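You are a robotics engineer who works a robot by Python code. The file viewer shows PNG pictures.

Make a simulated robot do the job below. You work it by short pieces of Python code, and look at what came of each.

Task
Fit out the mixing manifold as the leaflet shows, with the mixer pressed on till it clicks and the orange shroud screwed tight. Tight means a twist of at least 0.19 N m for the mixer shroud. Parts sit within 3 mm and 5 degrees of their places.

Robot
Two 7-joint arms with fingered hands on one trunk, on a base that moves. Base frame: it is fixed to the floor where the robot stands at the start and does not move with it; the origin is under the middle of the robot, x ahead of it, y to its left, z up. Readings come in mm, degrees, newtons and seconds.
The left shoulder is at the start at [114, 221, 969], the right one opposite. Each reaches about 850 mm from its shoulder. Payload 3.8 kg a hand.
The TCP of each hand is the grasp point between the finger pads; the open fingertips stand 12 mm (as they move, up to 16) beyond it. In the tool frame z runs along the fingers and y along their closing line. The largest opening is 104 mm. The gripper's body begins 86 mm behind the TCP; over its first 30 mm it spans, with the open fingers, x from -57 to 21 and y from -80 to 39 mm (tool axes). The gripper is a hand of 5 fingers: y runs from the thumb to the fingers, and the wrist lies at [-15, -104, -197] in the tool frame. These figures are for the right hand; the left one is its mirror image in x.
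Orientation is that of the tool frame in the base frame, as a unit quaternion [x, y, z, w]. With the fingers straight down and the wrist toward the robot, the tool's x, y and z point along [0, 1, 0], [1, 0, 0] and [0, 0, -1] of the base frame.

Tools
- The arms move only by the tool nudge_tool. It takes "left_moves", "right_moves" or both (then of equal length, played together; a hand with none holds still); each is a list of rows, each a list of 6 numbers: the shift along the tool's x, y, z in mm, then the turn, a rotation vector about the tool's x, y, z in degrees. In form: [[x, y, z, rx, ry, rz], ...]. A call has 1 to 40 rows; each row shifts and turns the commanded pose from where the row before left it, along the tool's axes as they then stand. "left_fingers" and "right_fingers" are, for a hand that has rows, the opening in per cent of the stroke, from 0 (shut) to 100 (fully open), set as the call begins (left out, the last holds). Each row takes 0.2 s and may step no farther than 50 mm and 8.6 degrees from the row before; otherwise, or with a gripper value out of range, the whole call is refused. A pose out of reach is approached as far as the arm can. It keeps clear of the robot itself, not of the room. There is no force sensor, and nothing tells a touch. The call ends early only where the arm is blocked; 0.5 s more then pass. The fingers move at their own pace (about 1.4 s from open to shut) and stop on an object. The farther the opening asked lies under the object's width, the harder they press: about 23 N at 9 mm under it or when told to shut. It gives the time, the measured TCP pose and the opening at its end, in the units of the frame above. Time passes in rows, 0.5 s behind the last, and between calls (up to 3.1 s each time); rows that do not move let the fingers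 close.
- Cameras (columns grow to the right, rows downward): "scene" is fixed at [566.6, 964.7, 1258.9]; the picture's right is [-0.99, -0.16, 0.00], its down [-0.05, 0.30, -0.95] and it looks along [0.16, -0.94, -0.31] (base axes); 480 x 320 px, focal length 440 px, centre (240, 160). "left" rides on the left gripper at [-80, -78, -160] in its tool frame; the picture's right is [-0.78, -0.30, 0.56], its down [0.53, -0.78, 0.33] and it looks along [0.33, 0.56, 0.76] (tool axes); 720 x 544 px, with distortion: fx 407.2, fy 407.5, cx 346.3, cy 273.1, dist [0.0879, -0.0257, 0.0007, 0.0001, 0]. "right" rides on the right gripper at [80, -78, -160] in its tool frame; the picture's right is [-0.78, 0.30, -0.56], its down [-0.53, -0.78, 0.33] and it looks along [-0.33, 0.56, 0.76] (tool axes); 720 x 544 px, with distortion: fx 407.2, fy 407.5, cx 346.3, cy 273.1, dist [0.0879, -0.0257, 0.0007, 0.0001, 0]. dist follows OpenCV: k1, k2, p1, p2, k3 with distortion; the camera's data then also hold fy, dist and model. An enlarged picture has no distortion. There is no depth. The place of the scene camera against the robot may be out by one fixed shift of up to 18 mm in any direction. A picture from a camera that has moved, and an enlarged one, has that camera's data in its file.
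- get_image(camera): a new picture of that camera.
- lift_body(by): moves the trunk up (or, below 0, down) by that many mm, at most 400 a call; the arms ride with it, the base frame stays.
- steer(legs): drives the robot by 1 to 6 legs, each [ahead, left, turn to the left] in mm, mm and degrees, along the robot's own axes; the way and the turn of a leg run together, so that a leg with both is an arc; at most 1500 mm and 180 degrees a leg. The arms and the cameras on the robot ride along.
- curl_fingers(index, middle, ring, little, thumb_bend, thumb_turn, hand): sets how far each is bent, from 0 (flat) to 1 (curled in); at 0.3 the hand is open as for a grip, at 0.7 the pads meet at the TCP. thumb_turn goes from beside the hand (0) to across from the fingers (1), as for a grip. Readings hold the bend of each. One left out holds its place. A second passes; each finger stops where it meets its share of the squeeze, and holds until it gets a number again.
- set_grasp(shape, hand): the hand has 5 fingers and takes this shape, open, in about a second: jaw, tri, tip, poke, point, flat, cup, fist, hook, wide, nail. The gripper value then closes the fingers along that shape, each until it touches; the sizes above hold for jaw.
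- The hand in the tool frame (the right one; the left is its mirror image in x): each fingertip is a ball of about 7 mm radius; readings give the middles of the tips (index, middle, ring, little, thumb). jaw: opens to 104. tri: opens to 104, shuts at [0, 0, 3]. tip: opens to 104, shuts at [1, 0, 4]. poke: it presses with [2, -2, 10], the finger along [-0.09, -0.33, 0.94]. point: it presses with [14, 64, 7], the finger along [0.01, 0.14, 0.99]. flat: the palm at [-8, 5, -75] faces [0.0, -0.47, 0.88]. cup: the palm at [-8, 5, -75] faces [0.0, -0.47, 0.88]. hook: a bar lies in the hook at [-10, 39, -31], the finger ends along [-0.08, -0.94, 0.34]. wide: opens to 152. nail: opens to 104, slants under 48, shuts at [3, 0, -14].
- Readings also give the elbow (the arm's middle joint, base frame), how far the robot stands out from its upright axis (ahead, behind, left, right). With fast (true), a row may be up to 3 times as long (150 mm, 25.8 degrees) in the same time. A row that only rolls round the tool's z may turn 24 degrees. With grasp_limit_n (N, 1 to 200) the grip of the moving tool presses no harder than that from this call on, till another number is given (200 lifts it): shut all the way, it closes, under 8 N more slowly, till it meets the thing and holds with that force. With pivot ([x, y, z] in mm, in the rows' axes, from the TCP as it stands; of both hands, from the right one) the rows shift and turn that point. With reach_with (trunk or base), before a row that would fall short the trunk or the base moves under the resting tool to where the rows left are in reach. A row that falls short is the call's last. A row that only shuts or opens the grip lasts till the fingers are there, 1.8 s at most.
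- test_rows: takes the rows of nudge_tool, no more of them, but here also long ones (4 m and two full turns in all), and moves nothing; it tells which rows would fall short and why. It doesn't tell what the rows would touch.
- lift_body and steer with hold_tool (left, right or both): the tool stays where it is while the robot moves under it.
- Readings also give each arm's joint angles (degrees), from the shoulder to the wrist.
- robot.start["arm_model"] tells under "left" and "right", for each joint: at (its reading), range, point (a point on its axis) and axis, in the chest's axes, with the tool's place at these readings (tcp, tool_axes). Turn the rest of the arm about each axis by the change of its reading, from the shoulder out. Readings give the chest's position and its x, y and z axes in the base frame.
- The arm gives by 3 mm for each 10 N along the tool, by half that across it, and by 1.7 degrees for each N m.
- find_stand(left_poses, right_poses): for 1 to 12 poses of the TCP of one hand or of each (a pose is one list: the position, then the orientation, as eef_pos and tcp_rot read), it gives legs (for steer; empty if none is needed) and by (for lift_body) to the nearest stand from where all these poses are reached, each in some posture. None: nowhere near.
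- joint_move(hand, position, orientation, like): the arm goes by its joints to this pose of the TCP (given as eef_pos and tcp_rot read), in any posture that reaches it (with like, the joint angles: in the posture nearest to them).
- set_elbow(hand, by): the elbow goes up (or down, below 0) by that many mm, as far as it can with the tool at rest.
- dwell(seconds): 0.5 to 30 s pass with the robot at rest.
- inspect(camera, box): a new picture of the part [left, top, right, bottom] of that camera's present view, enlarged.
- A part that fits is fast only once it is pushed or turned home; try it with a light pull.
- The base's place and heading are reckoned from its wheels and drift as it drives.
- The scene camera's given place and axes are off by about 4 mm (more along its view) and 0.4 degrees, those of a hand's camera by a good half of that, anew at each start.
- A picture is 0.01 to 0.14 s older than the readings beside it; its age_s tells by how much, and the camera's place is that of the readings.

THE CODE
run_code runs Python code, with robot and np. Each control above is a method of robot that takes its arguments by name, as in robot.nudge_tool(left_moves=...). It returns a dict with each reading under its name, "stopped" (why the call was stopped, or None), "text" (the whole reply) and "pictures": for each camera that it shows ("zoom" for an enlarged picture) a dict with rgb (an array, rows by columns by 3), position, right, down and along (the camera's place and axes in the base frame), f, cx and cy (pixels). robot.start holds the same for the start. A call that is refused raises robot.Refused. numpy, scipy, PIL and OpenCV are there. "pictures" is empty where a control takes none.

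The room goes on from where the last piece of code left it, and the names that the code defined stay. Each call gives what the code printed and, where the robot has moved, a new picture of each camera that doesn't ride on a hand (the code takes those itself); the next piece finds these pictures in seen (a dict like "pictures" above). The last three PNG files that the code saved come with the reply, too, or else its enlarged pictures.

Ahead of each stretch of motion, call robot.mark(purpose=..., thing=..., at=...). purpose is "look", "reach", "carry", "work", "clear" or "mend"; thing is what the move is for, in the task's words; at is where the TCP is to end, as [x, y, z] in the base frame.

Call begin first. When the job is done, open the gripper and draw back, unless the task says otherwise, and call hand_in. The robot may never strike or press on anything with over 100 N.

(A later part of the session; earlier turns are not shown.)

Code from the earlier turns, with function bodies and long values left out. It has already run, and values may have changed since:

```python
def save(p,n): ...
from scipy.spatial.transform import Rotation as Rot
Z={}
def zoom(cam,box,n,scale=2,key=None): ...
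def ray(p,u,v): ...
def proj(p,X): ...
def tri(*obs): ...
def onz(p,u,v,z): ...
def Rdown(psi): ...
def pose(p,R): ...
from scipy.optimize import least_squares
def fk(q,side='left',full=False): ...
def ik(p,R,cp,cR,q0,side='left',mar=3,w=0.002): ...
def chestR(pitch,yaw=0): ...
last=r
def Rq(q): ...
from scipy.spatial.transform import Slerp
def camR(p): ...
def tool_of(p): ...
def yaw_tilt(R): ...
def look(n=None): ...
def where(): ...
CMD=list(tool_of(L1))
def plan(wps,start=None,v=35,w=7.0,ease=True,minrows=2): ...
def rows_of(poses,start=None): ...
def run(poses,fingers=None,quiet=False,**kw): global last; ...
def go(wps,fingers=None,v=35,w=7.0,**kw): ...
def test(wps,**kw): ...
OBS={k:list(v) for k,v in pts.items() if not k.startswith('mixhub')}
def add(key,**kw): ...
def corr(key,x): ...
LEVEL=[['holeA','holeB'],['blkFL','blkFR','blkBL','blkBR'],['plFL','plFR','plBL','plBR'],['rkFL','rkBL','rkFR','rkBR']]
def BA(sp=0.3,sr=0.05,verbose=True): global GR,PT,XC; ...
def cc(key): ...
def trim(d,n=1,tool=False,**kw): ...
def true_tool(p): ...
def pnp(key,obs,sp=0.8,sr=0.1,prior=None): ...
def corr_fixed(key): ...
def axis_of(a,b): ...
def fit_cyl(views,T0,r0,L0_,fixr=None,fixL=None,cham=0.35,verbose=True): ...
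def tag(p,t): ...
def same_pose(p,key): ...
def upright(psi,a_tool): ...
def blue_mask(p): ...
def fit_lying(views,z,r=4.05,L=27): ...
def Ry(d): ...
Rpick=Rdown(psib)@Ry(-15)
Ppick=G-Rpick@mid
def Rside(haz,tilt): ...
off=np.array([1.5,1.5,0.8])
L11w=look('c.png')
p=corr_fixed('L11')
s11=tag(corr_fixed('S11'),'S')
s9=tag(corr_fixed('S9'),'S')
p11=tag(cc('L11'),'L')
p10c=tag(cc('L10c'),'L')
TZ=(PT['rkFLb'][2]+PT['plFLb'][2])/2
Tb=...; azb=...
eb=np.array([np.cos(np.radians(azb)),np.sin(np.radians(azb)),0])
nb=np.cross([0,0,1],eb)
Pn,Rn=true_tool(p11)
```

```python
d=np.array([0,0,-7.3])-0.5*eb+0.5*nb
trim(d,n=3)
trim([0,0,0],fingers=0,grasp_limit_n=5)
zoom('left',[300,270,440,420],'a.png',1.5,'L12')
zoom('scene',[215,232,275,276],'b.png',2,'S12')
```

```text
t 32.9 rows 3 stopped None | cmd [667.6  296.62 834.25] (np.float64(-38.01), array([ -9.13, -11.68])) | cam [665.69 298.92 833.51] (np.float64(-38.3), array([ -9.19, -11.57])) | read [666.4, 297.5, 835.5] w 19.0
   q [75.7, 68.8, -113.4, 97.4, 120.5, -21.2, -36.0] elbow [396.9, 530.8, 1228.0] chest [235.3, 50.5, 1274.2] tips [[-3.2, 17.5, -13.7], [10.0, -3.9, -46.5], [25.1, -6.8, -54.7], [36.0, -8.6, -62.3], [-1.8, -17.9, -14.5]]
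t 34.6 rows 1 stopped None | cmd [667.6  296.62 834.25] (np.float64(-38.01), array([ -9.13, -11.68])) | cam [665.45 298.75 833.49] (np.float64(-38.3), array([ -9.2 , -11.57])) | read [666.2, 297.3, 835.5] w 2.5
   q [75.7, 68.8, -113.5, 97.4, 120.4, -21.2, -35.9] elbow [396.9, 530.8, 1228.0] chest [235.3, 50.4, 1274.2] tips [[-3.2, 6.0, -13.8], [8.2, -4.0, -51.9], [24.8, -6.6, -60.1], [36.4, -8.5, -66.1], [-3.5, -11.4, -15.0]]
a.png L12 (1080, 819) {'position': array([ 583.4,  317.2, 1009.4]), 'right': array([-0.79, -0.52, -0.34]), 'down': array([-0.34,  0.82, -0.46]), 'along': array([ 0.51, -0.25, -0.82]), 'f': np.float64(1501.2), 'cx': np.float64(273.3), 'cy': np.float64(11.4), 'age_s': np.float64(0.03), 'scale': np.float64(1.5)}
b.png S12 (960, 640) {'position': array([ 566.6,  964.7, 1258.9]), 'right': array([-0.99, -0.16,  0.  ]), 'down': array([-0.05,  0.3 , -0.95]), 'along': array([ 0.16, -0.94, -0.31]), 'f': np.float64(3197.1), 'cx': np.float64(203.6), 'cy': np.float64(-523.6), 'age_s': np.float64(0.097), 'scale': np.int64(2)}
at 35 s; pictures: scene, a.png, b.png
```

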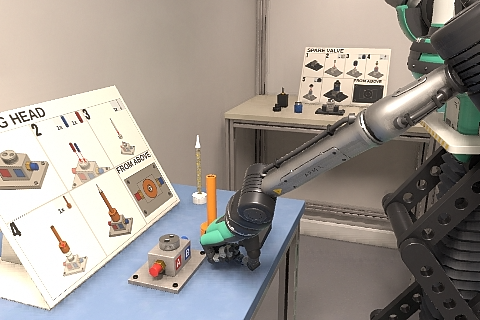

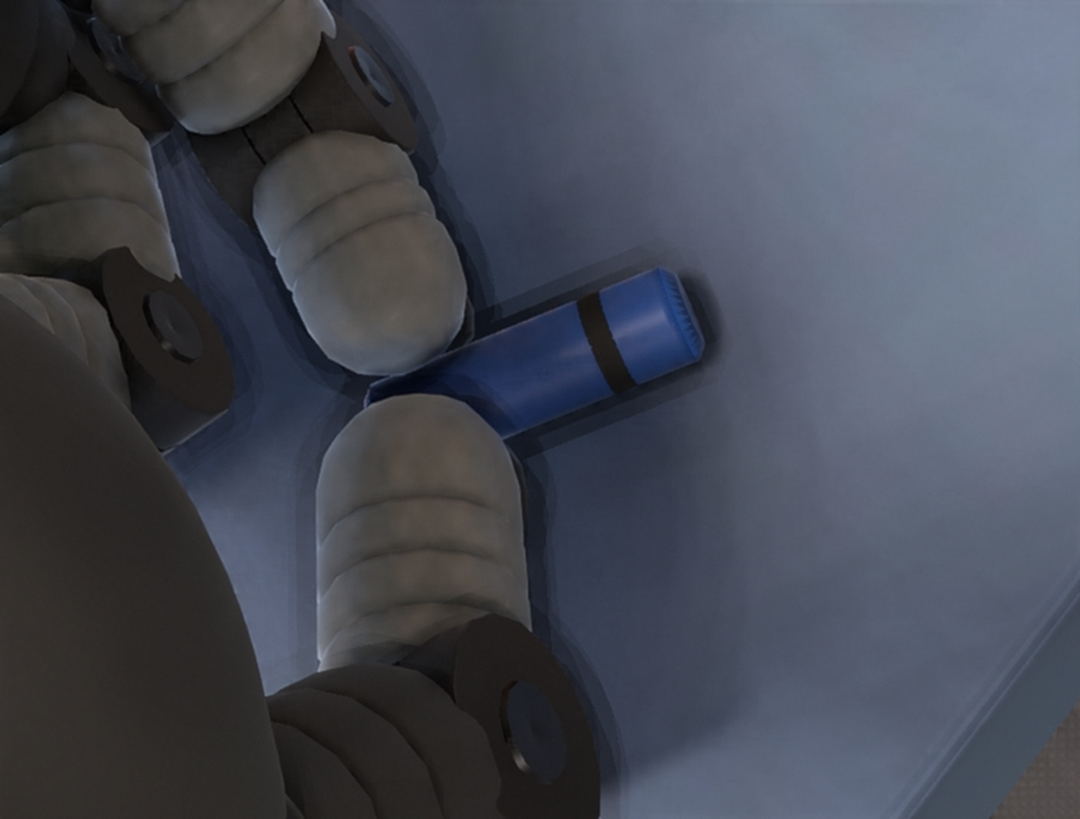

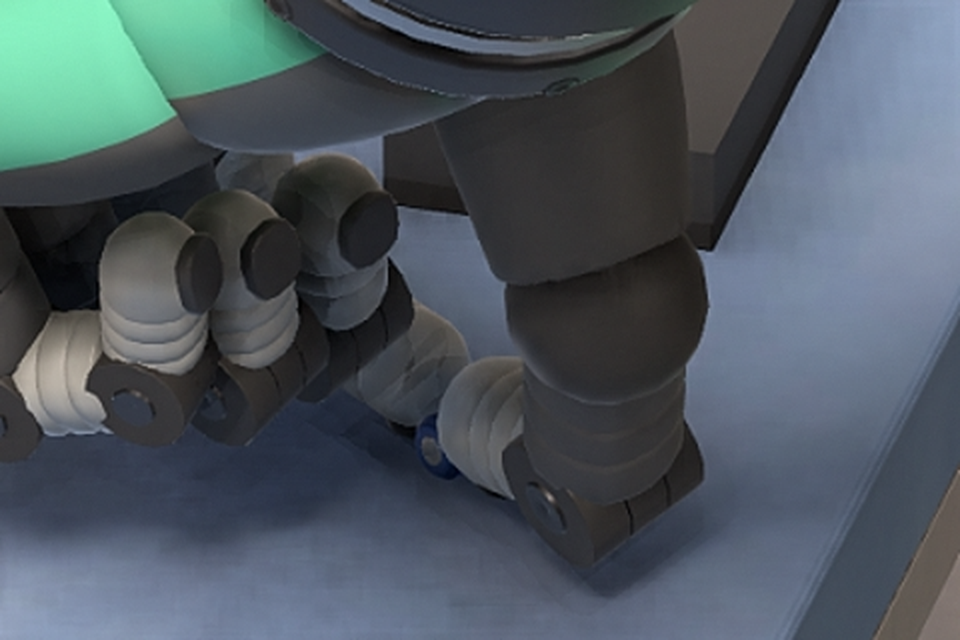

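```python
trim([0,0,16],n=2)
zoom('left',[300,270,440,420],'a.png',1.5,'L13')
zoom('scene',[215,225,275,269],'b.png',2,'S13')
```

```text
t 35.4 rows 2 stopped None | cmd [667.6  296.62 850.25] (np.float64(-38.01), array([ -9.13, -11.68])) | cam [663.08 297.93 852.02] (np.float64(-38.16), array([ -9.15, -11.56])) | read [663.4, 298.1, 852.8] w 2.5
   q [78.6, 70.8, -114.2, 100.3, 117.1, -22.5, -31.9] elbow [387.6, 539.2, 1231.8] chest [235.1, 50.4, 1274.2] tips [[-3.2, 6.0, -13.8], [7.5, -4.1, -54.7], [25.7, -5.9, -62.2], [36.6, -7.0, -66.7], [-2.2, -12.2, -14.9]]
a.png L13 (1080, 819) {'position': array([ 580.9,  316.1, 1027.9]), 'right': array([-0.79, -0.52, -0.34]), 'down': array([-0.34,  0.82, -0.46]), 'along': array([ 0.52, -0.24, -0.82]), 'f': np.float64(1501.2), 'cx': np.float64(273.3), 'cy': np.float64(11.4), 'age_s': np.float64(0.028), 'scale': np.float64(1.5)}
b.png S13 (960, 640) {'position': array([ 566.6,  964.7, 1258.9]), 'right': array([-0.99, -0.16,  0.  ]), 'down': array([-0.05,  0.3 , -0.95]), 'along': array([ 0.16, -0.94, -0.31]), 'f': np.float64(3197.1), 'cx': np.float64(203.6), 'cy': np.float64(-472.7), 'age_s': np.float64(0.094), 'scale': np.int64(2)}
at 35 s; pictures: scene, a.png, b.png
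```

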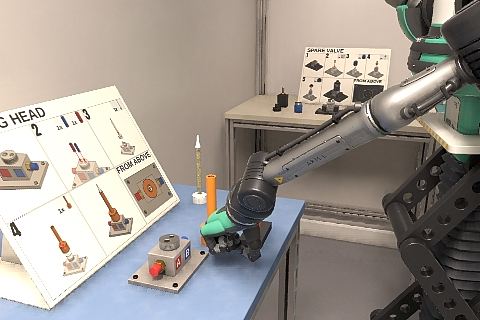

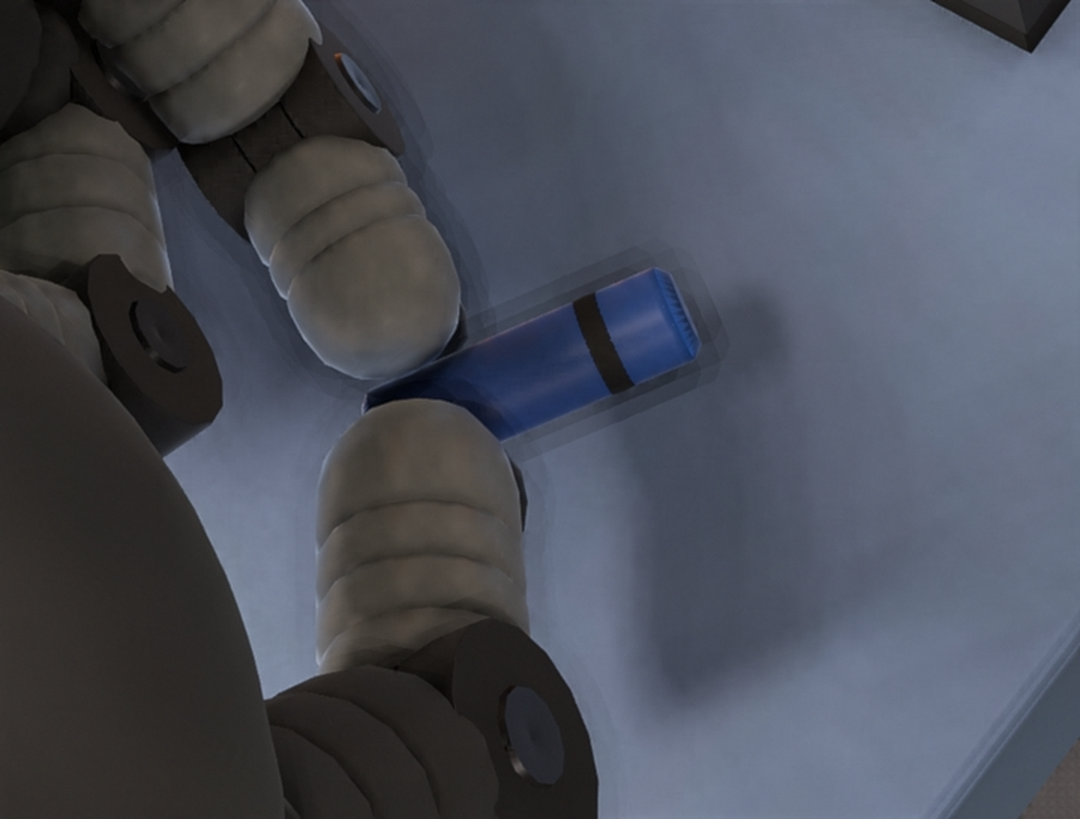

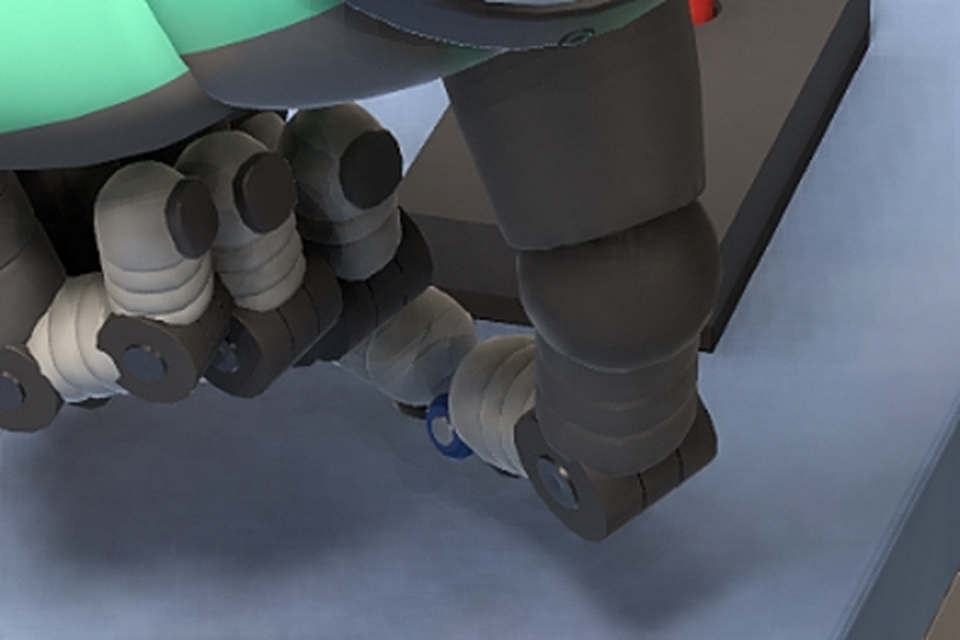

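```python
HS=[((-12,28,-80),11),((-8,50,-38),9),((-10,40,-58),9),((-4,30,-15),8),((8,30,-80),11),((9,42,-30),9),((28,28,-80),11),((27,38,-35),9),((46,22,-85),11),((42,32,-48),8),
    ((-2,-42,-13),10),((-2,-45,-45),12),((0,-52,-85),18),((0,0,-100),22),((35,0,-100),22),((15,-35,-125),35),((15,-70,-155),37),((15,-104,-197),50),((-85,-84,-171),24),((-50,-80,-165),12)]
HN=['iMCP','iPIP','iPP','iDIP','mMCP','mPIP','rMCP','rPIP','lMCP','lPIP','tIP','tMCP','tCMC','palm1','palm2','palm3','flange','wrist','cam','brk']
ex=np.array([np.cos(np.radians(-10)),np.sin(np.radians(-10)),0]); ey=np.cross([0,0,1],ex); ez=np.array([0,0,1.])
def dbox(X,c,h):
    d=np.abs(np.array([(X-c)@ex,(X-c)@ey,(X-c)[2]]))-h; return np.linalg.norm(np.maximum(d,0))+min(d.max(),0)
def dcyl(X,c,r,z0,z1):
    d=np.array([np.linalg.norm(X[:2]-c[:2])-r,abs(X[2]-(z0+z1)/2)-(z1-z0)/2]); return np.linalg.norm(np.maximum(d,0))+min(d.max(),0)
BOSS=(PT['holeA']+PT['holeB'])/2
lb=np.array([853.,55,842]); lu=np.array([1003,31.6,1105])-lb; lu-=ey*(lu@ey); ll=np.linalg.norm(lu); lu/=ll; ln=np.cross(lu,ey); ln*=-np.sign(ln[0])
def dleaf(X):
    d=np.array([abs((X-lb)@ey-210)-210,abs((X-lb)@lu-ll/2)-ll/2,abs((X-lb)@ln+2)-2]); return np.linalg.norm(np.maximum(d,0))+min(d.max(),0)
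OB={'table':lambda X:dbox(X,np.array([555.,0,0])+ex*270+ey*400+[0,0,810],np.array([270,400,29.6])),
 'plate':lambda X:dbox(X,np.r_[BOSS[:2],843.5],np.array([45,62,7])),'block':lambda X:dbox(X,np.r_[BOSS[:2],865],np.array([23.5,31.5,18])),
 'fit':lambda X:dbox(X,np.r_[BOSS[:2],866],np.array([10,59,10])),'boss':lambda X:dcyl(X,BOSS,17,883,897.6),
 'shr':lambda X:min(dcyl(X,PT['shtop'],9,840,973),dcyl(X,PT['shtop'],22.5,840,874)),'mix':lambda X:min(dcyl(X,PT['mixhub'],6,840,999),dcyl(X,PT['mixhub'],17,840,857)),
 'rack':lambda X:dbox(X,np.array([657,194,846.]),np.array([22,45,7])),'red':lambda X:dcyl(X,PT['red'],5,853,870.5),'leaf':dleaf}
def clear(poses,skip=(),extra=(),lim=25):
    best={}
    for i,(P_,R_) in enumerate(poses):
        for (c,r),nm in list(zip(HS,HN))+[(e,'x%d'%j) for j,e in enumerate(extra)]:
            X=P_+R_@np.array(c,float)
            for o,f in OB.items():
                if o in skip: continue
                d=f(X)-r
                if d<lim and d<best.get((o,nm),(1e9,))[0]: best[o,nm]=(round(d,1),i)
    print('rows',len(poses),'near:',sorted([(float(v[0]),k,v[1]) for k,v in best.items()])[:14])
p13=tag(pnp('L13',{'rkFLb':(1031,52)}),'L'); s13=tag(corr_fixed('S13'),'S'); Pn,Rn=true_tool(p13)
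T,a,r_,L_=fit_cyl([(p13,dict(sil=[(380,385),(500,332),(640,271),(510,436),(580,407),(680,364)])),(s13,dict(top=(444,429)))],Pn,4.05,27,fixr=.02,fixL=.1,verbose=False) if False else (None,)*4
def fit_pin(views,T0,a0,r=4.05,L=27,sa=0.3,sT=5):
    b1=np.cross(a0,[0.3,0.5,0.8]);b1/=np.linalg.norm(b1);b2=np.cross(a0,b1)
    def ax(x): v=a0+b1*x[3]+b2*x[4];return v/np.linalg.norm(v)
    def f(x):
        T=x[:3];a=ax(x);res=list(x[3:]/sa)+list((T-T0)/sT)
        for p,o in views:
            w=0.08 if p['tag']=='L' else 0.2
            for nm,X in (('top',T),('bot',T+a*L)):
                if nm in o:
                    dep=(X-p['position'])@p['along']; res+=list((proj(p,X)-o[nm])/p['scale']/p['f']*dep/(1.5*w))
            for uv in o.get('sil',[]):
                c,d=ray(p,*uv);n=np.cross(d,a);n/=np.linalg.norm(n);res.append((abs((c-T)@n)-r)/w)
            for uv,s_,rr in o.get('ring',[]):
                c,d=ray(p,*uv);B=T+a*s_;e1=np.cross(a,d);e1/=np.linalg.norm(e1);e2=np.cross(a,e1);th=np.linspace(0,2*np.pi,720)
                Q=B+rr*(np.outer(np.cos(th),e1)+np.outer(np.sin(th),e2))-c;res.append(np.linalg.norm(Q-np.outer(Q@d,d),axis=1).min()/(1.5*w))
        return np.array(res)
    s=least_squares(f,np.r_[T0,0,0]);print('res',np.round(s.fun[5:],1));return s.x[:3],ax(s.x)
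T,a=fit_pin([(p13,dict(bot=(684,311),sil=[(380,385),(500,332),(640,271),(510,436),(580,407),(680,364)])),(s13,dict(top=(444,429)))],Tb+[0,0,17],eb)
a_t=Rn.T@a; b_t=Rn.T@(T+27*a-Pn); print('axis',a_t,'alpha',np.degrees(np.arccos(a_t[2])),'top',Rn.T@(T-Pn),'bot',b_t)
def align(R,a_tool):
    v=R@a_tool; ax=np.cross(v,[0,0,-1.]); s=np.linalg.norm(ax)
    return Rot.from_rotvec(ax/s*np.arcsin(s)).as_matrix()@R
Ri=align(Rside(15,14),a_t); off=np.array([2,1,0.5]); Pi=PT['holeB']+[0,0,5]-Ri@b_t+off
sl=Slerp([0,1],Rot.from_matrix([CMD[1],Ri]))
W=[(CMD[0]+[5,12,35],sl(0.12).as_matrix()),(np.array([725,325,925.]),sl(0.65).as_matrix()),(Pi+[-8,0,8],Ri),(Pi,Ri)]
pl=plan(W,v=28); clear(pl,extra=[(b_t,4)]); test(W,v=28); print(Pi,Ri)
```

```text
pnp L13 [ 1.26 -0.09  0.44 -0.   -0.01  0.01] res [-0.4 -0.3]
res [-0.8 -2.  -1.2  0.   0.7 -1.3 -0.3 -0.2 -0.   0.3]
axis [-0.92  0.04  0.38] alpha 67.53489352439442 top [ 2.7  -1.23 -8.83] bot [-22.23  -0.27   1.49]
rows 16 near: [(1.4, ('boss', 'x0'), 15), (16.0, ('block', 'x0'), 15), (18.9, ('table', 'x0'), 0), (22.0, ('table', 'tIP'), 0), (22.3, ('shr', 'iPIP'), 11), (23.0, ('fit', 'x0'), 15)]
every row is in reach
left fingertips at the last pose, as now bent (base frame): [[781.0, 318.0, 927.0], [745.0, 318.0, 954.0], [745.0, 318.0, 973.0], [745.0, 320.0, 986.0], [775.0, 335.0, 930.0]]
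[793.3  327.21 924.1 ] [[ 0.38  0.26  0.89]
 [ 0.07 -0.97  0.25]
 [ 0.92 -0.04 -0.38]]
at 35 s; pictures: scene
```

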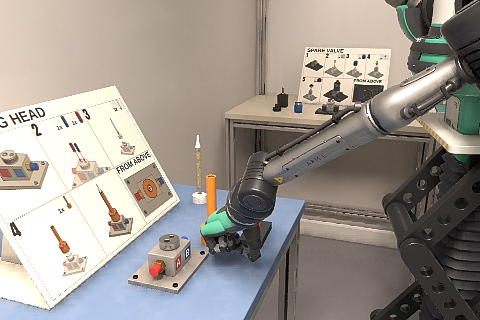

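```python
T,a=fit_pin([(p13,dict(bot=(684,311),sil=[(380,385),(500,332),(640,271),(510,436),(580,407),(680,364)])),(s13,dict(top=(444,429)))],Tb+[0,0,17],eb,sa=0.012)
a_t=Rn.T@a; b_t=Rn.T@(T+27*a-Pn); print('axis',a_t,'alpha',np.degrees(np.arccos(a_t[2])),'top',Rn.T@(T-Pn),'bot',b_t)
Ri=align(Rside(15,14),a_t); off=np.array([2,1,0.5]); Pi=PT['holeB']+[0,0,6]-Ri@b_t+off
sl=Slerp([0,1],Rot.from_matrix([CMD[1],Ri]))
W=[(CMD[0]+[5,12,35],sl(0.12).as_matrix()),(np.array([725,328,922.]),sl(0.65).as_matrix()),(Pi+[-8,0,7],Ri),(Pi,Ri)]
pl=plan(W,v=30,w=7.8); clear(pl,extra=[(b_t,4)])
robot.mark(purpose='carry',thing='blue pin',at=[float(x) for x in Pi])
run(pl)
zoom('left',[310,270,470,400],'a.png',1.5,'L14')
zoom('scene',[148,212,196,248],'b.png',2,'S14')
Z['L14w']=look('c.png')
```

```text
res [-0.9 -2.2 -1.  -0.4 -0.4 -1.7 -0.8 -0.8 -0.1  0.6]
axis [-0.96 -0.02  0.27] alpha 74.5115647910646 top [ 2.72 -1.19 -8.7 ] bot [-23.29  -1.67  -1.49]
rows 15 near: [(2.4, ('boss', 'x0'), 14), (17.0, ('block', 'x0'), 14), (22.6, ('table', 'tIP'), 0), (22.6, ('table', 'x0'), 0), (23.0, ('shr', 'iPIP'), 11), (24.0, ('fit', 'x0'), 14), (24.1, ('boss', 'tIP'), 14)]
t 38.8 rows 15 stopped None | cmd [793.88 327.11 926.08] (np.float64(-74.99), array([53.4 , 14.04])) | cam [796.38 328.9  925.48] (np.float64(-75.3), array([53.5 , 13.72])) | read [794.6, 326.9, 927.9] w 2.2
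   q [53.2, 69.6, -93.5, 102.6, -76.1, -28.2, 68.3] elbow [372.4, 534.6, 1186.7] chest [235.8, 50.1, 1274.1] tips [[-4.6, 5.3, -14.3], [7.7, -4.0, -54.2], [25.7, -5.9, -62.2], [36.6, -7.0, -66.7], [-2.2, -12.2, -14.9]]
a.png L14 (1080, 819) {'position': array([606.9, 357. , 889.1]), 'right': array([ 0.25,  0.35, -0.9 ]), 'down': array([0.25, 0.88, 0.41]), 'along': array([ 0.94, -0.33,  0.13]), 'f': np.float64(1728.8), 'cx': np.float64(176.4), 'cy': np.float64(13.1), 'age_s': np.float64(0.05), 'scale': np.float64(1.5)}
b.png S14 (960, 640) {'position': array([ 566.6,  964.7, 1258.9]), 'right': array([-0.99, -0.16,  0.  ]), 'down': array([-0.05,  0.3 , -0.95]), 'along': array([ 0.16, -0.94, -0.31]), 'f': np.float64(3907.5), 'cx': np.float64(844.4), 'cy': np.float64(-462.2), 'age_s': np.float64(0.083), 'scale': np.int64(2)}
at 39 s; pictures: scene, a.png, b.png, c.png
```

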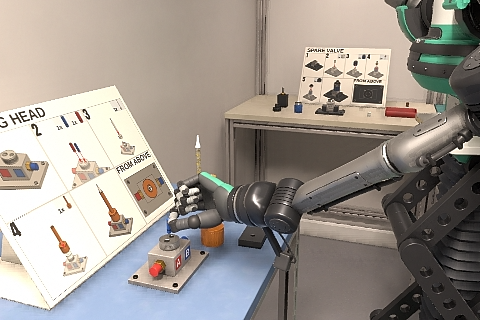

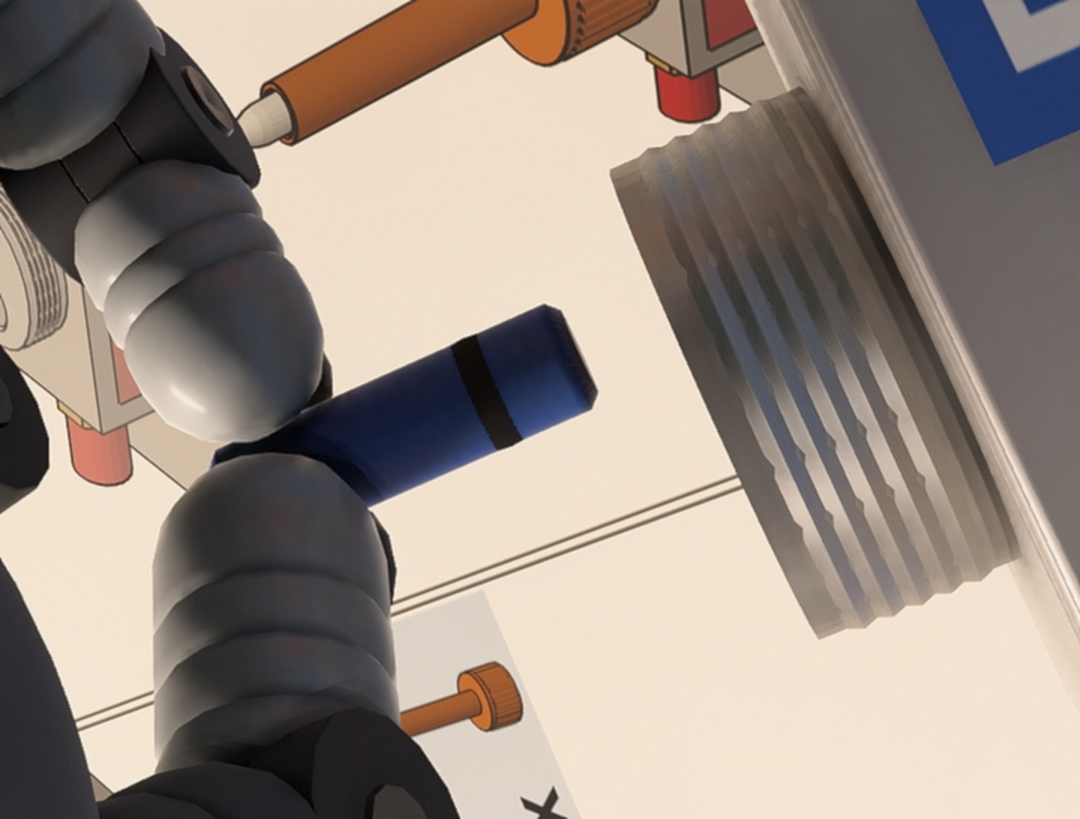

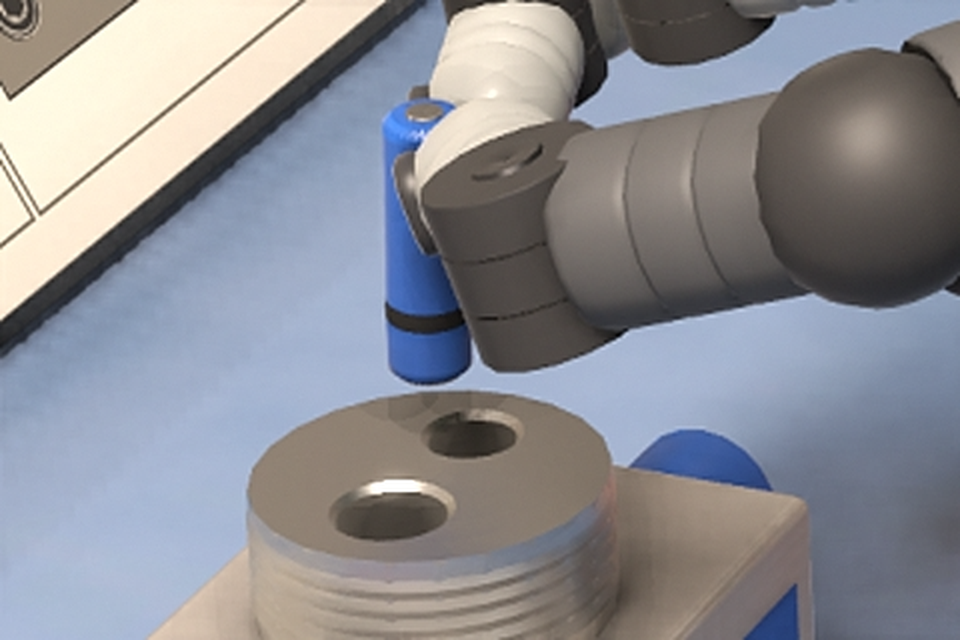

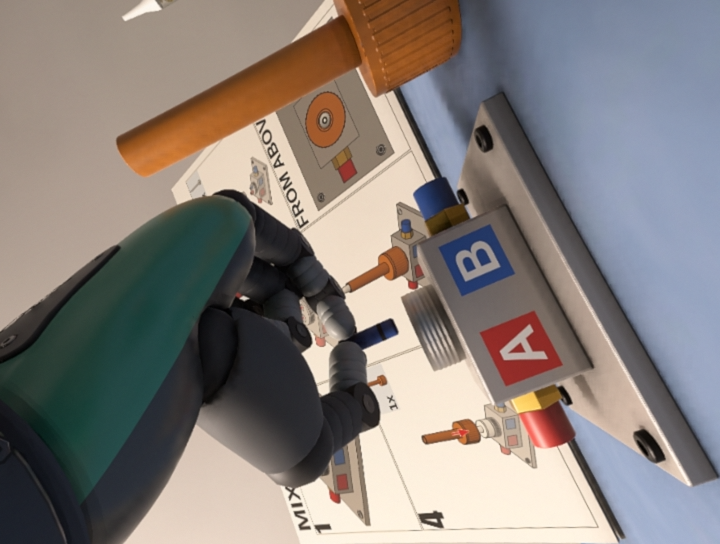

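```python
pb=cc('L1boss')
rim=np.array([onz(pb,u,v,897.53) for u,v in [(217,410),(258,555),(440,668),(640,629),(754,404),(700,282),(588,199),(400,192),(277,260)]])
s=least_squares(lambda x:np.linalg.norm(rim[:,:2]-x[:2],axis=1)-x[2],[785,333,17]);print('boss',s.x,BOSS,np.round(s.fun,2)); BC=np.r_[s.x[:2],897.53];BR=s.x[2]
def pose_fit(key,fres,sp=2.0,sr=0.15):
    p0=corr_fixed(key)
    def mk(x):
        p=dict(p0); Rx=Rot.from_rotvec(x[3:],degrees=True); piv=p0['position']+190*p0['along']
        p['position']=piv+x[:3]+Rx.apply(p0['position']-piv); p['right'],p['down'],p['along']=(Rx.as_matrix()@camR(p0)).T; p['tag']=key[0]; return p
    s=least_squares(lambda x:np.r_[x[:3]/sp,x[3:]/sr,fres(mk(x))],np.zeros(6)); print('pose',key,s.x,'res',np.round(s.fun[6:],1)); return mk(s.x)
def tang(p,uv,c,r,z=None,w=0.1):
    o,d=ray(p,*uv); t=((c[:2]-o[:2])@d[:2])/(d[:2]@d[:2]); X=o+t*d
    return [(np.linalg.norm(X[:2]-c[:2])-r)/w]+([(X[2]-z)/w] if z is not None else [])
def ptres(p,X,uv,w=0.2): return list((proj(p,X)-uv)/p['scale']/p['f']*((X-p['position'])@p['along'])/w)
p14=pose_fit('L14',lambda p:tang(p,(611,170),BC,BR,897.53,.12)+tang(p,(819,638),BC,BR,897.53,.12)+ptres(same_pose(p,'L14w'),PT['blkFL'],(497,404),.5)+ptres(same_pose(p,'L14w'),PT['blkFR'],(420,243),.5))
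s14=tag(corr_fixed('S14'),'S'); print(proj(s14,PT['holeB']),proj(s14,PT['holeA']))
Pn,Rn=true_tool(p14)
T,a=fit_pin([(p14,dict(bot=(578,351),sil=[(330,398),(430,354),(540,307),(380,502),(480,460),(585,413)])),
  (s14,dict(top=(424,111),sil=[(383,135),(385,220),(387,290),(388,355),(471,350)],ring=[((430,385),27,3.1)]))],PT['holeB']+[0,0,33],np.array([0,0,-1.]))
B=T+27*a; a_t=Rn.T@a; b_t=Rn.T@(B-Pn); print('bottom-hole',B-PT['holeB'],'tilt',np.degrees(a[:2]),'alpha',np.degrees(np.arccos(a_t[2])),b_t)
```

```text
boss [785.6  333.86  17.11] [785.49 333.31 897.54] [-0.19 -0.04  0.1   0.02 -0.01 -0.1   0.07 -0.07  0.23]
Traceback (most recent call last):
  File "code41", line 10, in pose_fit
    s=least_squares(lambda x:np.r_[x[:3]/sp,x[3:]/sr,fres(mk(x))],np.zeros(6)); print('pose',key,s.x,'res',np.round(s.fun[6:],1)); return mk(s.x)
  File "code41", line 10, in <lambda>
    s=least_squares(lambda x:np.r_[x[:3]/sp,x[3:]/sr,fres(mk(x))],np.zeros(6)); print('pose',key,s.x,'res',np.round(s.fun[6:],1)); return mk(s.x)
                                                     ~~~~^^^^^^^
  File "code41", line 15, in <lambda>
    p14=pose_fit('L14',lambda p:tang(p,(611,170),BC,BR,897.53,.12)+tang(p,(819,638),BC,BR,897.53,.12)+ptres(same_pose(p,'L14w'),PT['blkFL'],(497,404),.5)+ptres(same_pose(p,'L14w'),PT['blkFR'],(420,243),.5))
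                                                                                                      ~~~~~^^^^^^^^^^^^^^^^^^^^^^^^^^^^^^^^^^^^^^^^^^^^^^
  File "code41", line 14, in ptres
    def ptres(p,X,uv,w=0.2): return list((proj(p,X)-uv)/p['scale']/p['f']*((X-p['position'])@p['along'])/w)
                                                        ~^^^^^^^^^
KeyError: 'scale'
at 39 s; pictures: none, as the robot has not moved
```

```python
Z['L14w']['scale']=1
p14=pose_fit('L14',lambda p:tang(p,(611,170),BC,BR,897.53,.12)+tang(p,(819,638),BC,BR,897.53,.12)+ptres(same_pose(p,'L14w'),PT['blkFL'],(497,404),.5)+ptres(same_pose(p,'L14w'),PT['blkFR'],(420,243),.5))
s14=tag(corr_fixed('S14'),'S'); print(proj(s14,PT['holeB']),proj(s14,PT['holeA']))
Pn,Rn=true_tool(p14)
T,a=fit_pin([(p14,dict(bot=(578,351),sil=[(330,398),(430,354),(540,307),(380,502),(480,460),(585,413)])),
  (s14,dict(top=(424,111),sil=[(383,135),(385,220),(387,290),(388,355),(471,350)],ring=[((430,385),27,3.1)]))],PT['holeB']+[0,0,33],np.array([0,0,-1.]))
B=T+27*a; a_t=Rn.T@a; b_t=Rn.T@(B-Pn); print('bottom-hole',B-PT['holeB'],'tilt',np.degrees(a[:2]),'alpha',np.degrees(np.arccos(a_t[2])),b_t)
print(onz(s14,472,434,897.53),onz(s14,393,512,897.53),PT['holeB'],PT['holeA'])
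```

```text
pose L14 [-1.66 -0.96  1.55 -0.04  0.09  0.03] res [-1.3  0.2 -1.7  0.9 -3.  -0.8 -2.   1.2]
[471.08 432.42] [391.4  509.25]
res [ 0.6  0.8 -0.6 -0.4 -1.4 -1.   0.1 -1.   0.7 -0.2 -0.1 -0.3 -0.7 -0.6 -1.2  0.3]
bottom-hole [3.09 1.65 7.37] tilt [ 2.44 -0.75] alpha 72.28891849323107 [-23.29  -1.45  -1.27]
[783.96 325.7  897.53] [786.52 341.7  897.53] [784.15 325.37 897.51] [786.82 341.26 897.56]
at 39 s; pictures: none, as the robot has not moved
```

```python
def fix(B,a,Bgoal,n=2,gain=1.0,**kw):
    """move so that the held part's foot B with axis a goes upright to Bgoal"""
    ax=np.cross(a,[0,0,-1.])*gain; Rx=Rot.from_rotvec(ax)
    P0,R0_=CMD[0].copy(),CMD[1].copy(); out=[]
    for i in range(1,n+1):
        Ri_=Rot.from_rotvec(ax*i/n).as_matrix(); out.append((B+(Bgoal-B)*i/n+Ri_@(P0-B),Ri_@R0_))
    return run(out,**kw)
HB=np.array([784.0,325.6,897.53]); HA=np.array([786.6,341.55,897.53])
fix(B,a,HB+[0,0,2.2],gain=0.8)
zoom('left',[310,270,470,400],'a.png',1.5,'L15')
zoom('scene',[148,212,196,248],'b.png',2,'S15')
```

```text
t 39.7 rows 2 stopped None | cmd [791.36 325.47 920.7 ] (np.float64(-74.97), array([52.85, 14.21])) | cam [792.66 326.55 920.07] (np.float64(-75.2), array([52.92, 13.99])) | read [790.3, 325.7, 920.4] w 1.1
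   q [53.4, 69.6, -93.6, 103.1, -72.6, -26.6, 65.3] elbow [371.7, 535.7, 1191.1] chest [235.5, 50.1, 1274.1] tips [[-4.3, 4.3, -14.1], [7.6, -4.1, -54.7], [25.7, -5.9, -62.2], [36.7, -7.1, -68.4], [-2.2, -12.2, -14.9]]
a.png L15 (1080, 819) {'position': array([602. , 354.8, 890.6]), 'right': array([ 0.22,  0.37, -0.91]), 'down': array([0.26, 0.87, 0.41]), 'along': array([ 0.94, -0.33,  0.09]), 'f': np.float64(1728.8), 'cx': np.float64(176.4), 'cy': np.float64(13.1), 'age_s': np.float64(0.03), 'scale': np.float64(1.5)}
b.png S15 (960, 640) {'position': array([ 566.6,  964.7, 1258.9]), 'right': array([-0.99, -0.16,  0.  ]), 'down': array([-0.05,  0.3 , -0.95]), 'along': array([ 0.16, -0.94, -0.31]), 'f': np.float64(3907.5), 'cx': np.float64(844.4), 'cy': np.float64(-462.2), 'age_s': np.float64(0.063), 'scale': np.int64(2)}
at 40 s; pictures: scene, a.png, b.png
```

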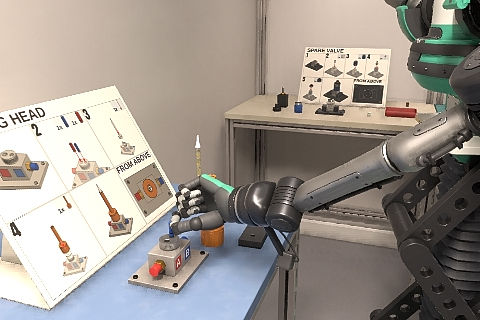

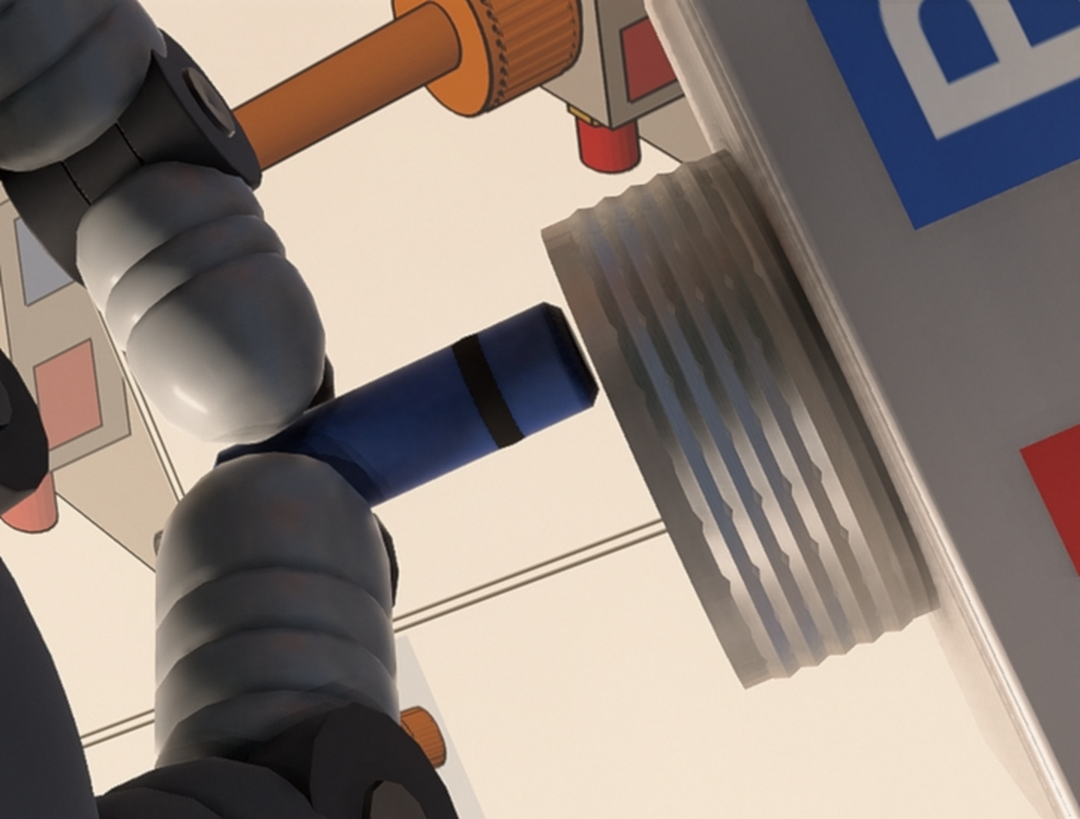

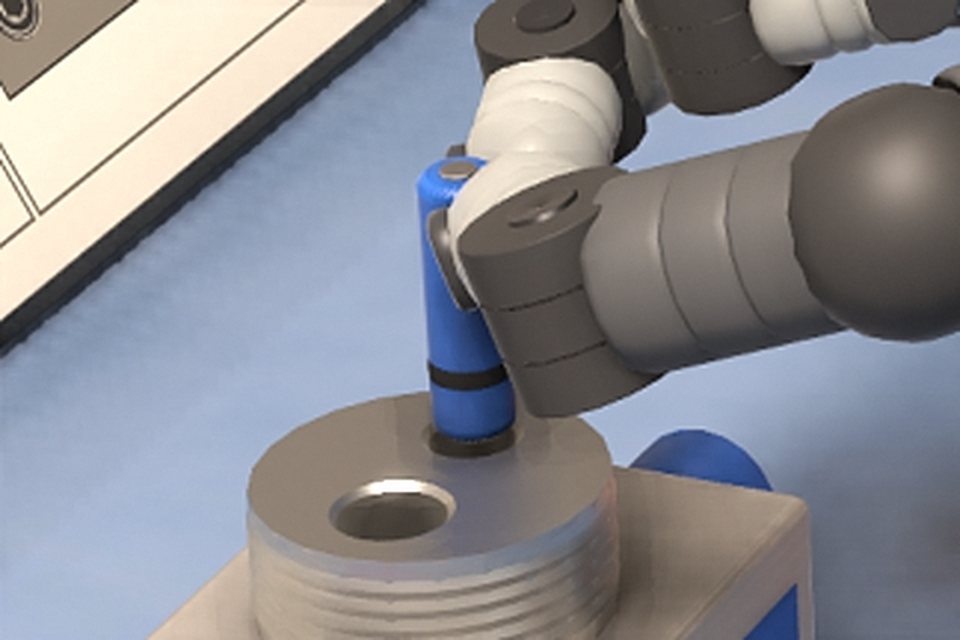

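```python
p15=pose_fit('L15',lambda p:tang(p,(541,231),BC,BR,897.53,.12)+tang(p,(746,688),BC,BR,897.53,.12))
s15=tag(corr_fixed('S15'),'S')
T,a=fit_pin([(p15,dict(bot=(578,350),sil=[(330,398),(430,353),(540,304),(380,502),(480,459),(585,412)])),
  (s15,dict(top=(458,169),sil=[(418,190),(423,280),(427,350),(432,415),(515,408)],ring=[((474,442),27,3.1)]))],HB+[0,0,29],np.array([0,0,-1.]))
B=T+27*a; print('bottom-hole',B-HB,'tilt',np.degrees(a[:2]))
print(proj(s15,HB),proj(s15,HB+[0,0,27]),proj(p15,HB),proj(p15,HB+[0,0,27]))
```

```text
pose L15 [-2.6   0.26  0.34 -0.01  0.    0.01] res [-0.4 -0.1 -0.4  0.1]
res [ 0.6  0.2 -0.   0.2  0.  -0.4  0.6  0.1  0.6 -0.7 -0.3 -0.1 -0.1 -0.6 -0.9  0.5]
bottom-hole [-0.36  0.12  1.01] tilt [ 0.03 -0.33]
[471.87 433.5 ] [457.6  174.87] [591.97 343.71] [244.93 495.78]
at 40 s; pictures: none, as the robot has not moved
```

```python
robot.mark(purpose='work',thing='blue pin into hole B',at=[float(x) for x in CMD[0]+[0,0,-10]])
P0=CMD[0].copy(); run([(P0+[0.35,-0.1,-z],CMD[1]) for z in (1.5,3.5,6.5,10)])
zoom('left',[310,270,470,400],'a.png',1.5,'L16')
zoom('scene',[148,212,196,248],'b.png',2,'S16')
```

```text
t 40.8 rows 4 stopped None | cmd [791.71 325.37 910.7 ] (np.float64(-74.97), array([52.85, 14.21])) | cam [790.94 328.64 911.49] (np.float64(-75.2), array([52.93, 13.99])) | read [790.0, 327.3, 912.7] w 0.9
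   q [52.5, 68.8, -93.7, 101.8, -74.5, -27.3, 66.9] elbow [372.3, 532.7, 1183.1] chest [235.7, 50.0, 1274.1] tips [[-4.3, 4.3, -14.1], [7.8, -3.8, -56.1], [24.5, -5.8, -62.9], [36.7, -7.1, -68.4], [-2.2, -12.2, -14.9]]
a.png L16 (1080, 819) {'position': array([600.3, 356.9, 881.9]), 'right': array([ 0.22,  0.37, -0.91]), 'down': array([0.26, 0.87, 0.41]), 'along': array([ 0.94, -0.33,  0.09]), 'f': np.float64(1728.8), 'cx': np.float64(176.4), 'cy': np.float64(13.1), 'age_s': np.float64(0.043), 'scale': np.float64(1.5)}
b.png S16 (960, 640) {'position': array([ 566.6,  964.7, 1258.9]), 'right': array([-0.99, -0.16,  0.  ]), 'down': array([-0.05,  0.3 , -0.95]), 'along': array([ 0.16, -0.94, -0.31]), 'f': np.float64(3907.5), 'cx': np.float64(844.4), 'cy': np.float64(-462.2), 'age_s': np.float64(0.076), 'scale': np.int64(2)}
at 41 s; pictures: scene, a.png, b.png
```

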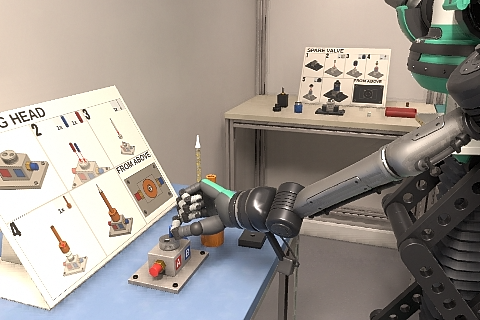

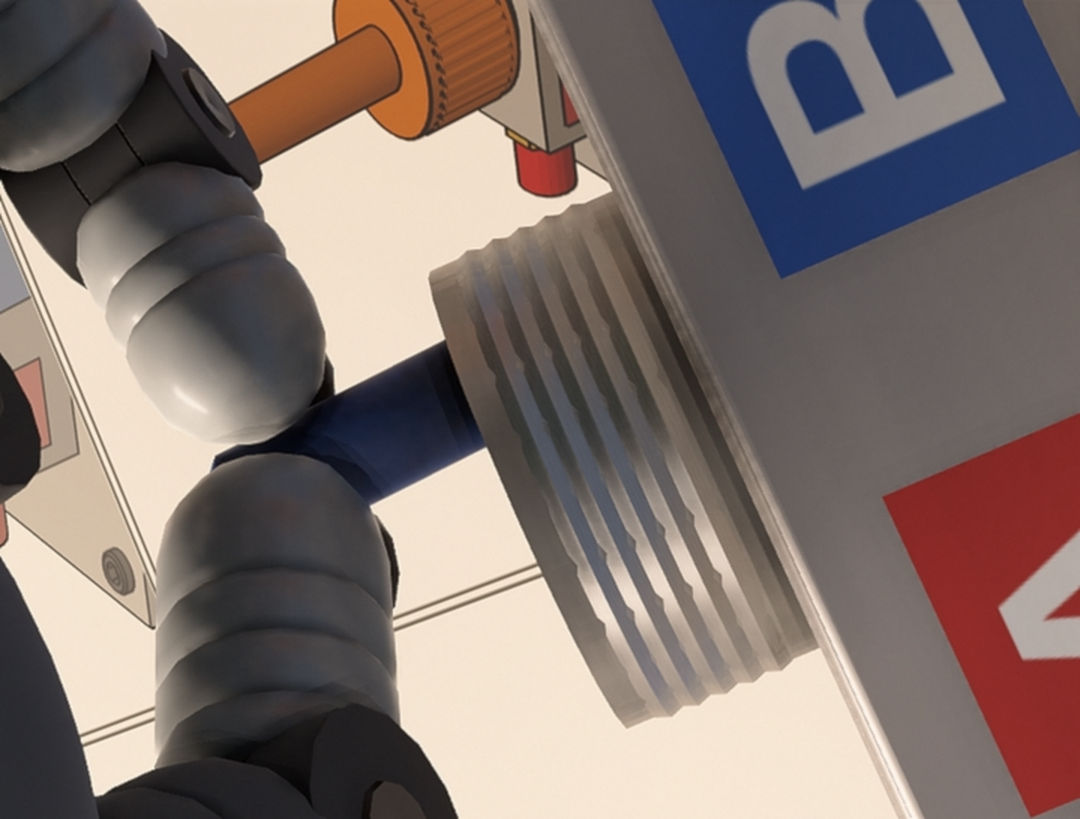

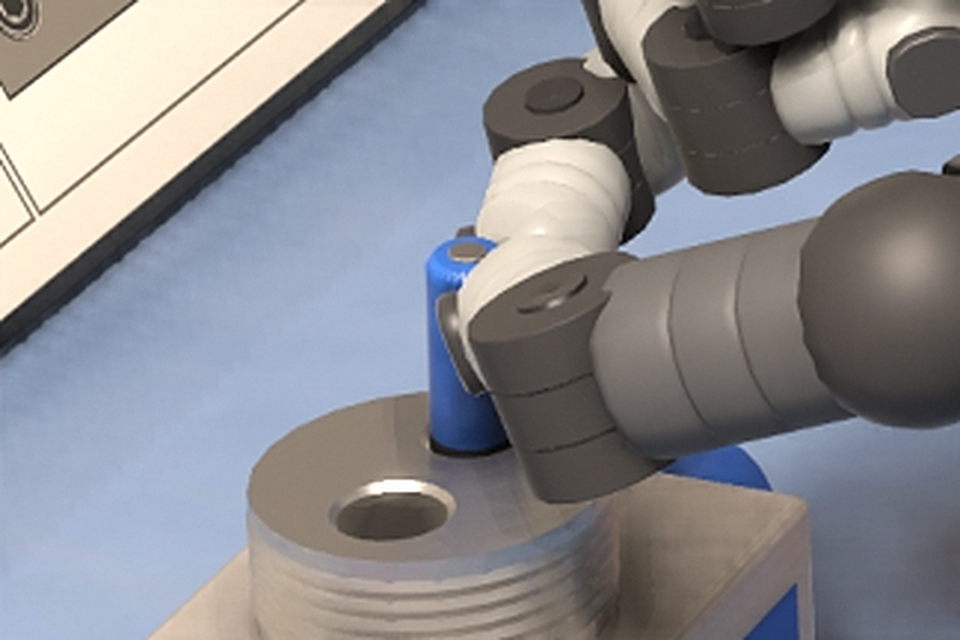

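```python
def wall(p,uv,c,r):
    o,d=ray(p,*uv);A=d[:2]@d[:2];Bq=2*(o[:2]-c[:2])@d[:2];C=(o[:2]-c[:2])@(o[:2]-c[:2])-r*r
    t=(-Bq+np.sqrt(Bq*Bq-4*A*C))/(2*A);return o+t*d
for c,ins,fl in ((PT['holeA'],[(290,455),(365,389),(300,420)],[(330,490),(350,450),(400,428)]),(PT['holeB'],[(540,380),(600,324),(555,345)],[(574,412),(592,382),(635,366)])):
    r=np.mean([np.linalg.norm(onz(pb,u,v,896.8)[:2]-c[:2]) for u,v in ins]);print('r',r,[round(897.53-wall(pb,uv,c,r)[2],1) for uv in fl])
def height(p,uv,c):
    o,d=ray(p,*uv); t=((c[:2]-o[:2])@d[:2])/(d[:2]@d[:2]); X=o+t*d; return round(X[2]-897.53,2),np.round(X[:2]-c[:2],2)
print(height(tag(corr_fixed('S16'),'S'),(466,251),HB))
```

```text
r 5.23295944301828 [np.float64(13.4), np.float64(13.2), np.float64(13.3)]
r 4.1801041774372445 [np.float64(12.5), np.float64(12.9), np.float64(13.4)]
(np.float64(19.08), array([-0.37, -0.13]))
at 41 s; pictures: none, as the robot has not moved
```

```python
P0=CMD[0].copy(); run([(P0+[0.3,-0.3,-z],CMD[1]) for z in (2.5,5,7)])
zoom('left',[310,270,470,400],'a.png',1.5,'L17')
zoom('scene',[148,212,196,248],'b.png',2,'S17')
```

```text
t 41.8 rows 3 stopped None | cmd [792.01 325.07 903.7 ] (np.float64(-74.97), array([52.85, 14.21])) | cam [792.44 327.23 904.94] (np.float64(-75.21), array([52.93, 13.97])) | read [789.3, 325.2, 904.6] w 0.9
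   q [51.8, 67.7, -93.8, 100.4, -75.7, -27.9, 67.8] elbow [376.6, 530.1, 1182.8] chest [234.4, 49.0, 1273.5] tips [[-4.3, 4.3, -14.1], [7.8, -3.6, -56.8], [25.4, -4.6, -64.7], [36.6, -6.2, -68.8], [-2.2, -12.2, -14.9]]
a.png L17 (1080, 819) {'position': array([601.8, 355.5, 875.4]), 'right': array([ 0.22,  0.36, -0.91]), 'down': array([0.26, 0.87, 0.41]), 'along': array([ 0.94, -0.33,  0.09]), 'f': np.float64(1728.8), 'cx': np.float64(176.4), 'cy': np.float64(13.1), 'age_s': np.float64(0.04), 'scale': np.float64(1.5)}
b.png S17 (960, 640) {'position': array([ 566.6,  964.7, 1258.9]), 'right': array([-0.99, -0.16,  0.  ]), 'down': array([-0.05,  0.3 , -0.95]), 'along': array([ 0.16, -0.94, -0.31]), 'f': np.float64(3907.5), 'cx': np.float64(844.4), 'cy': np.float64(-462.2), 'age_s': np.float64(0.073), 'scale': np.int64(2)}
at 42 s; pictures: scene, a.png, b.png
```

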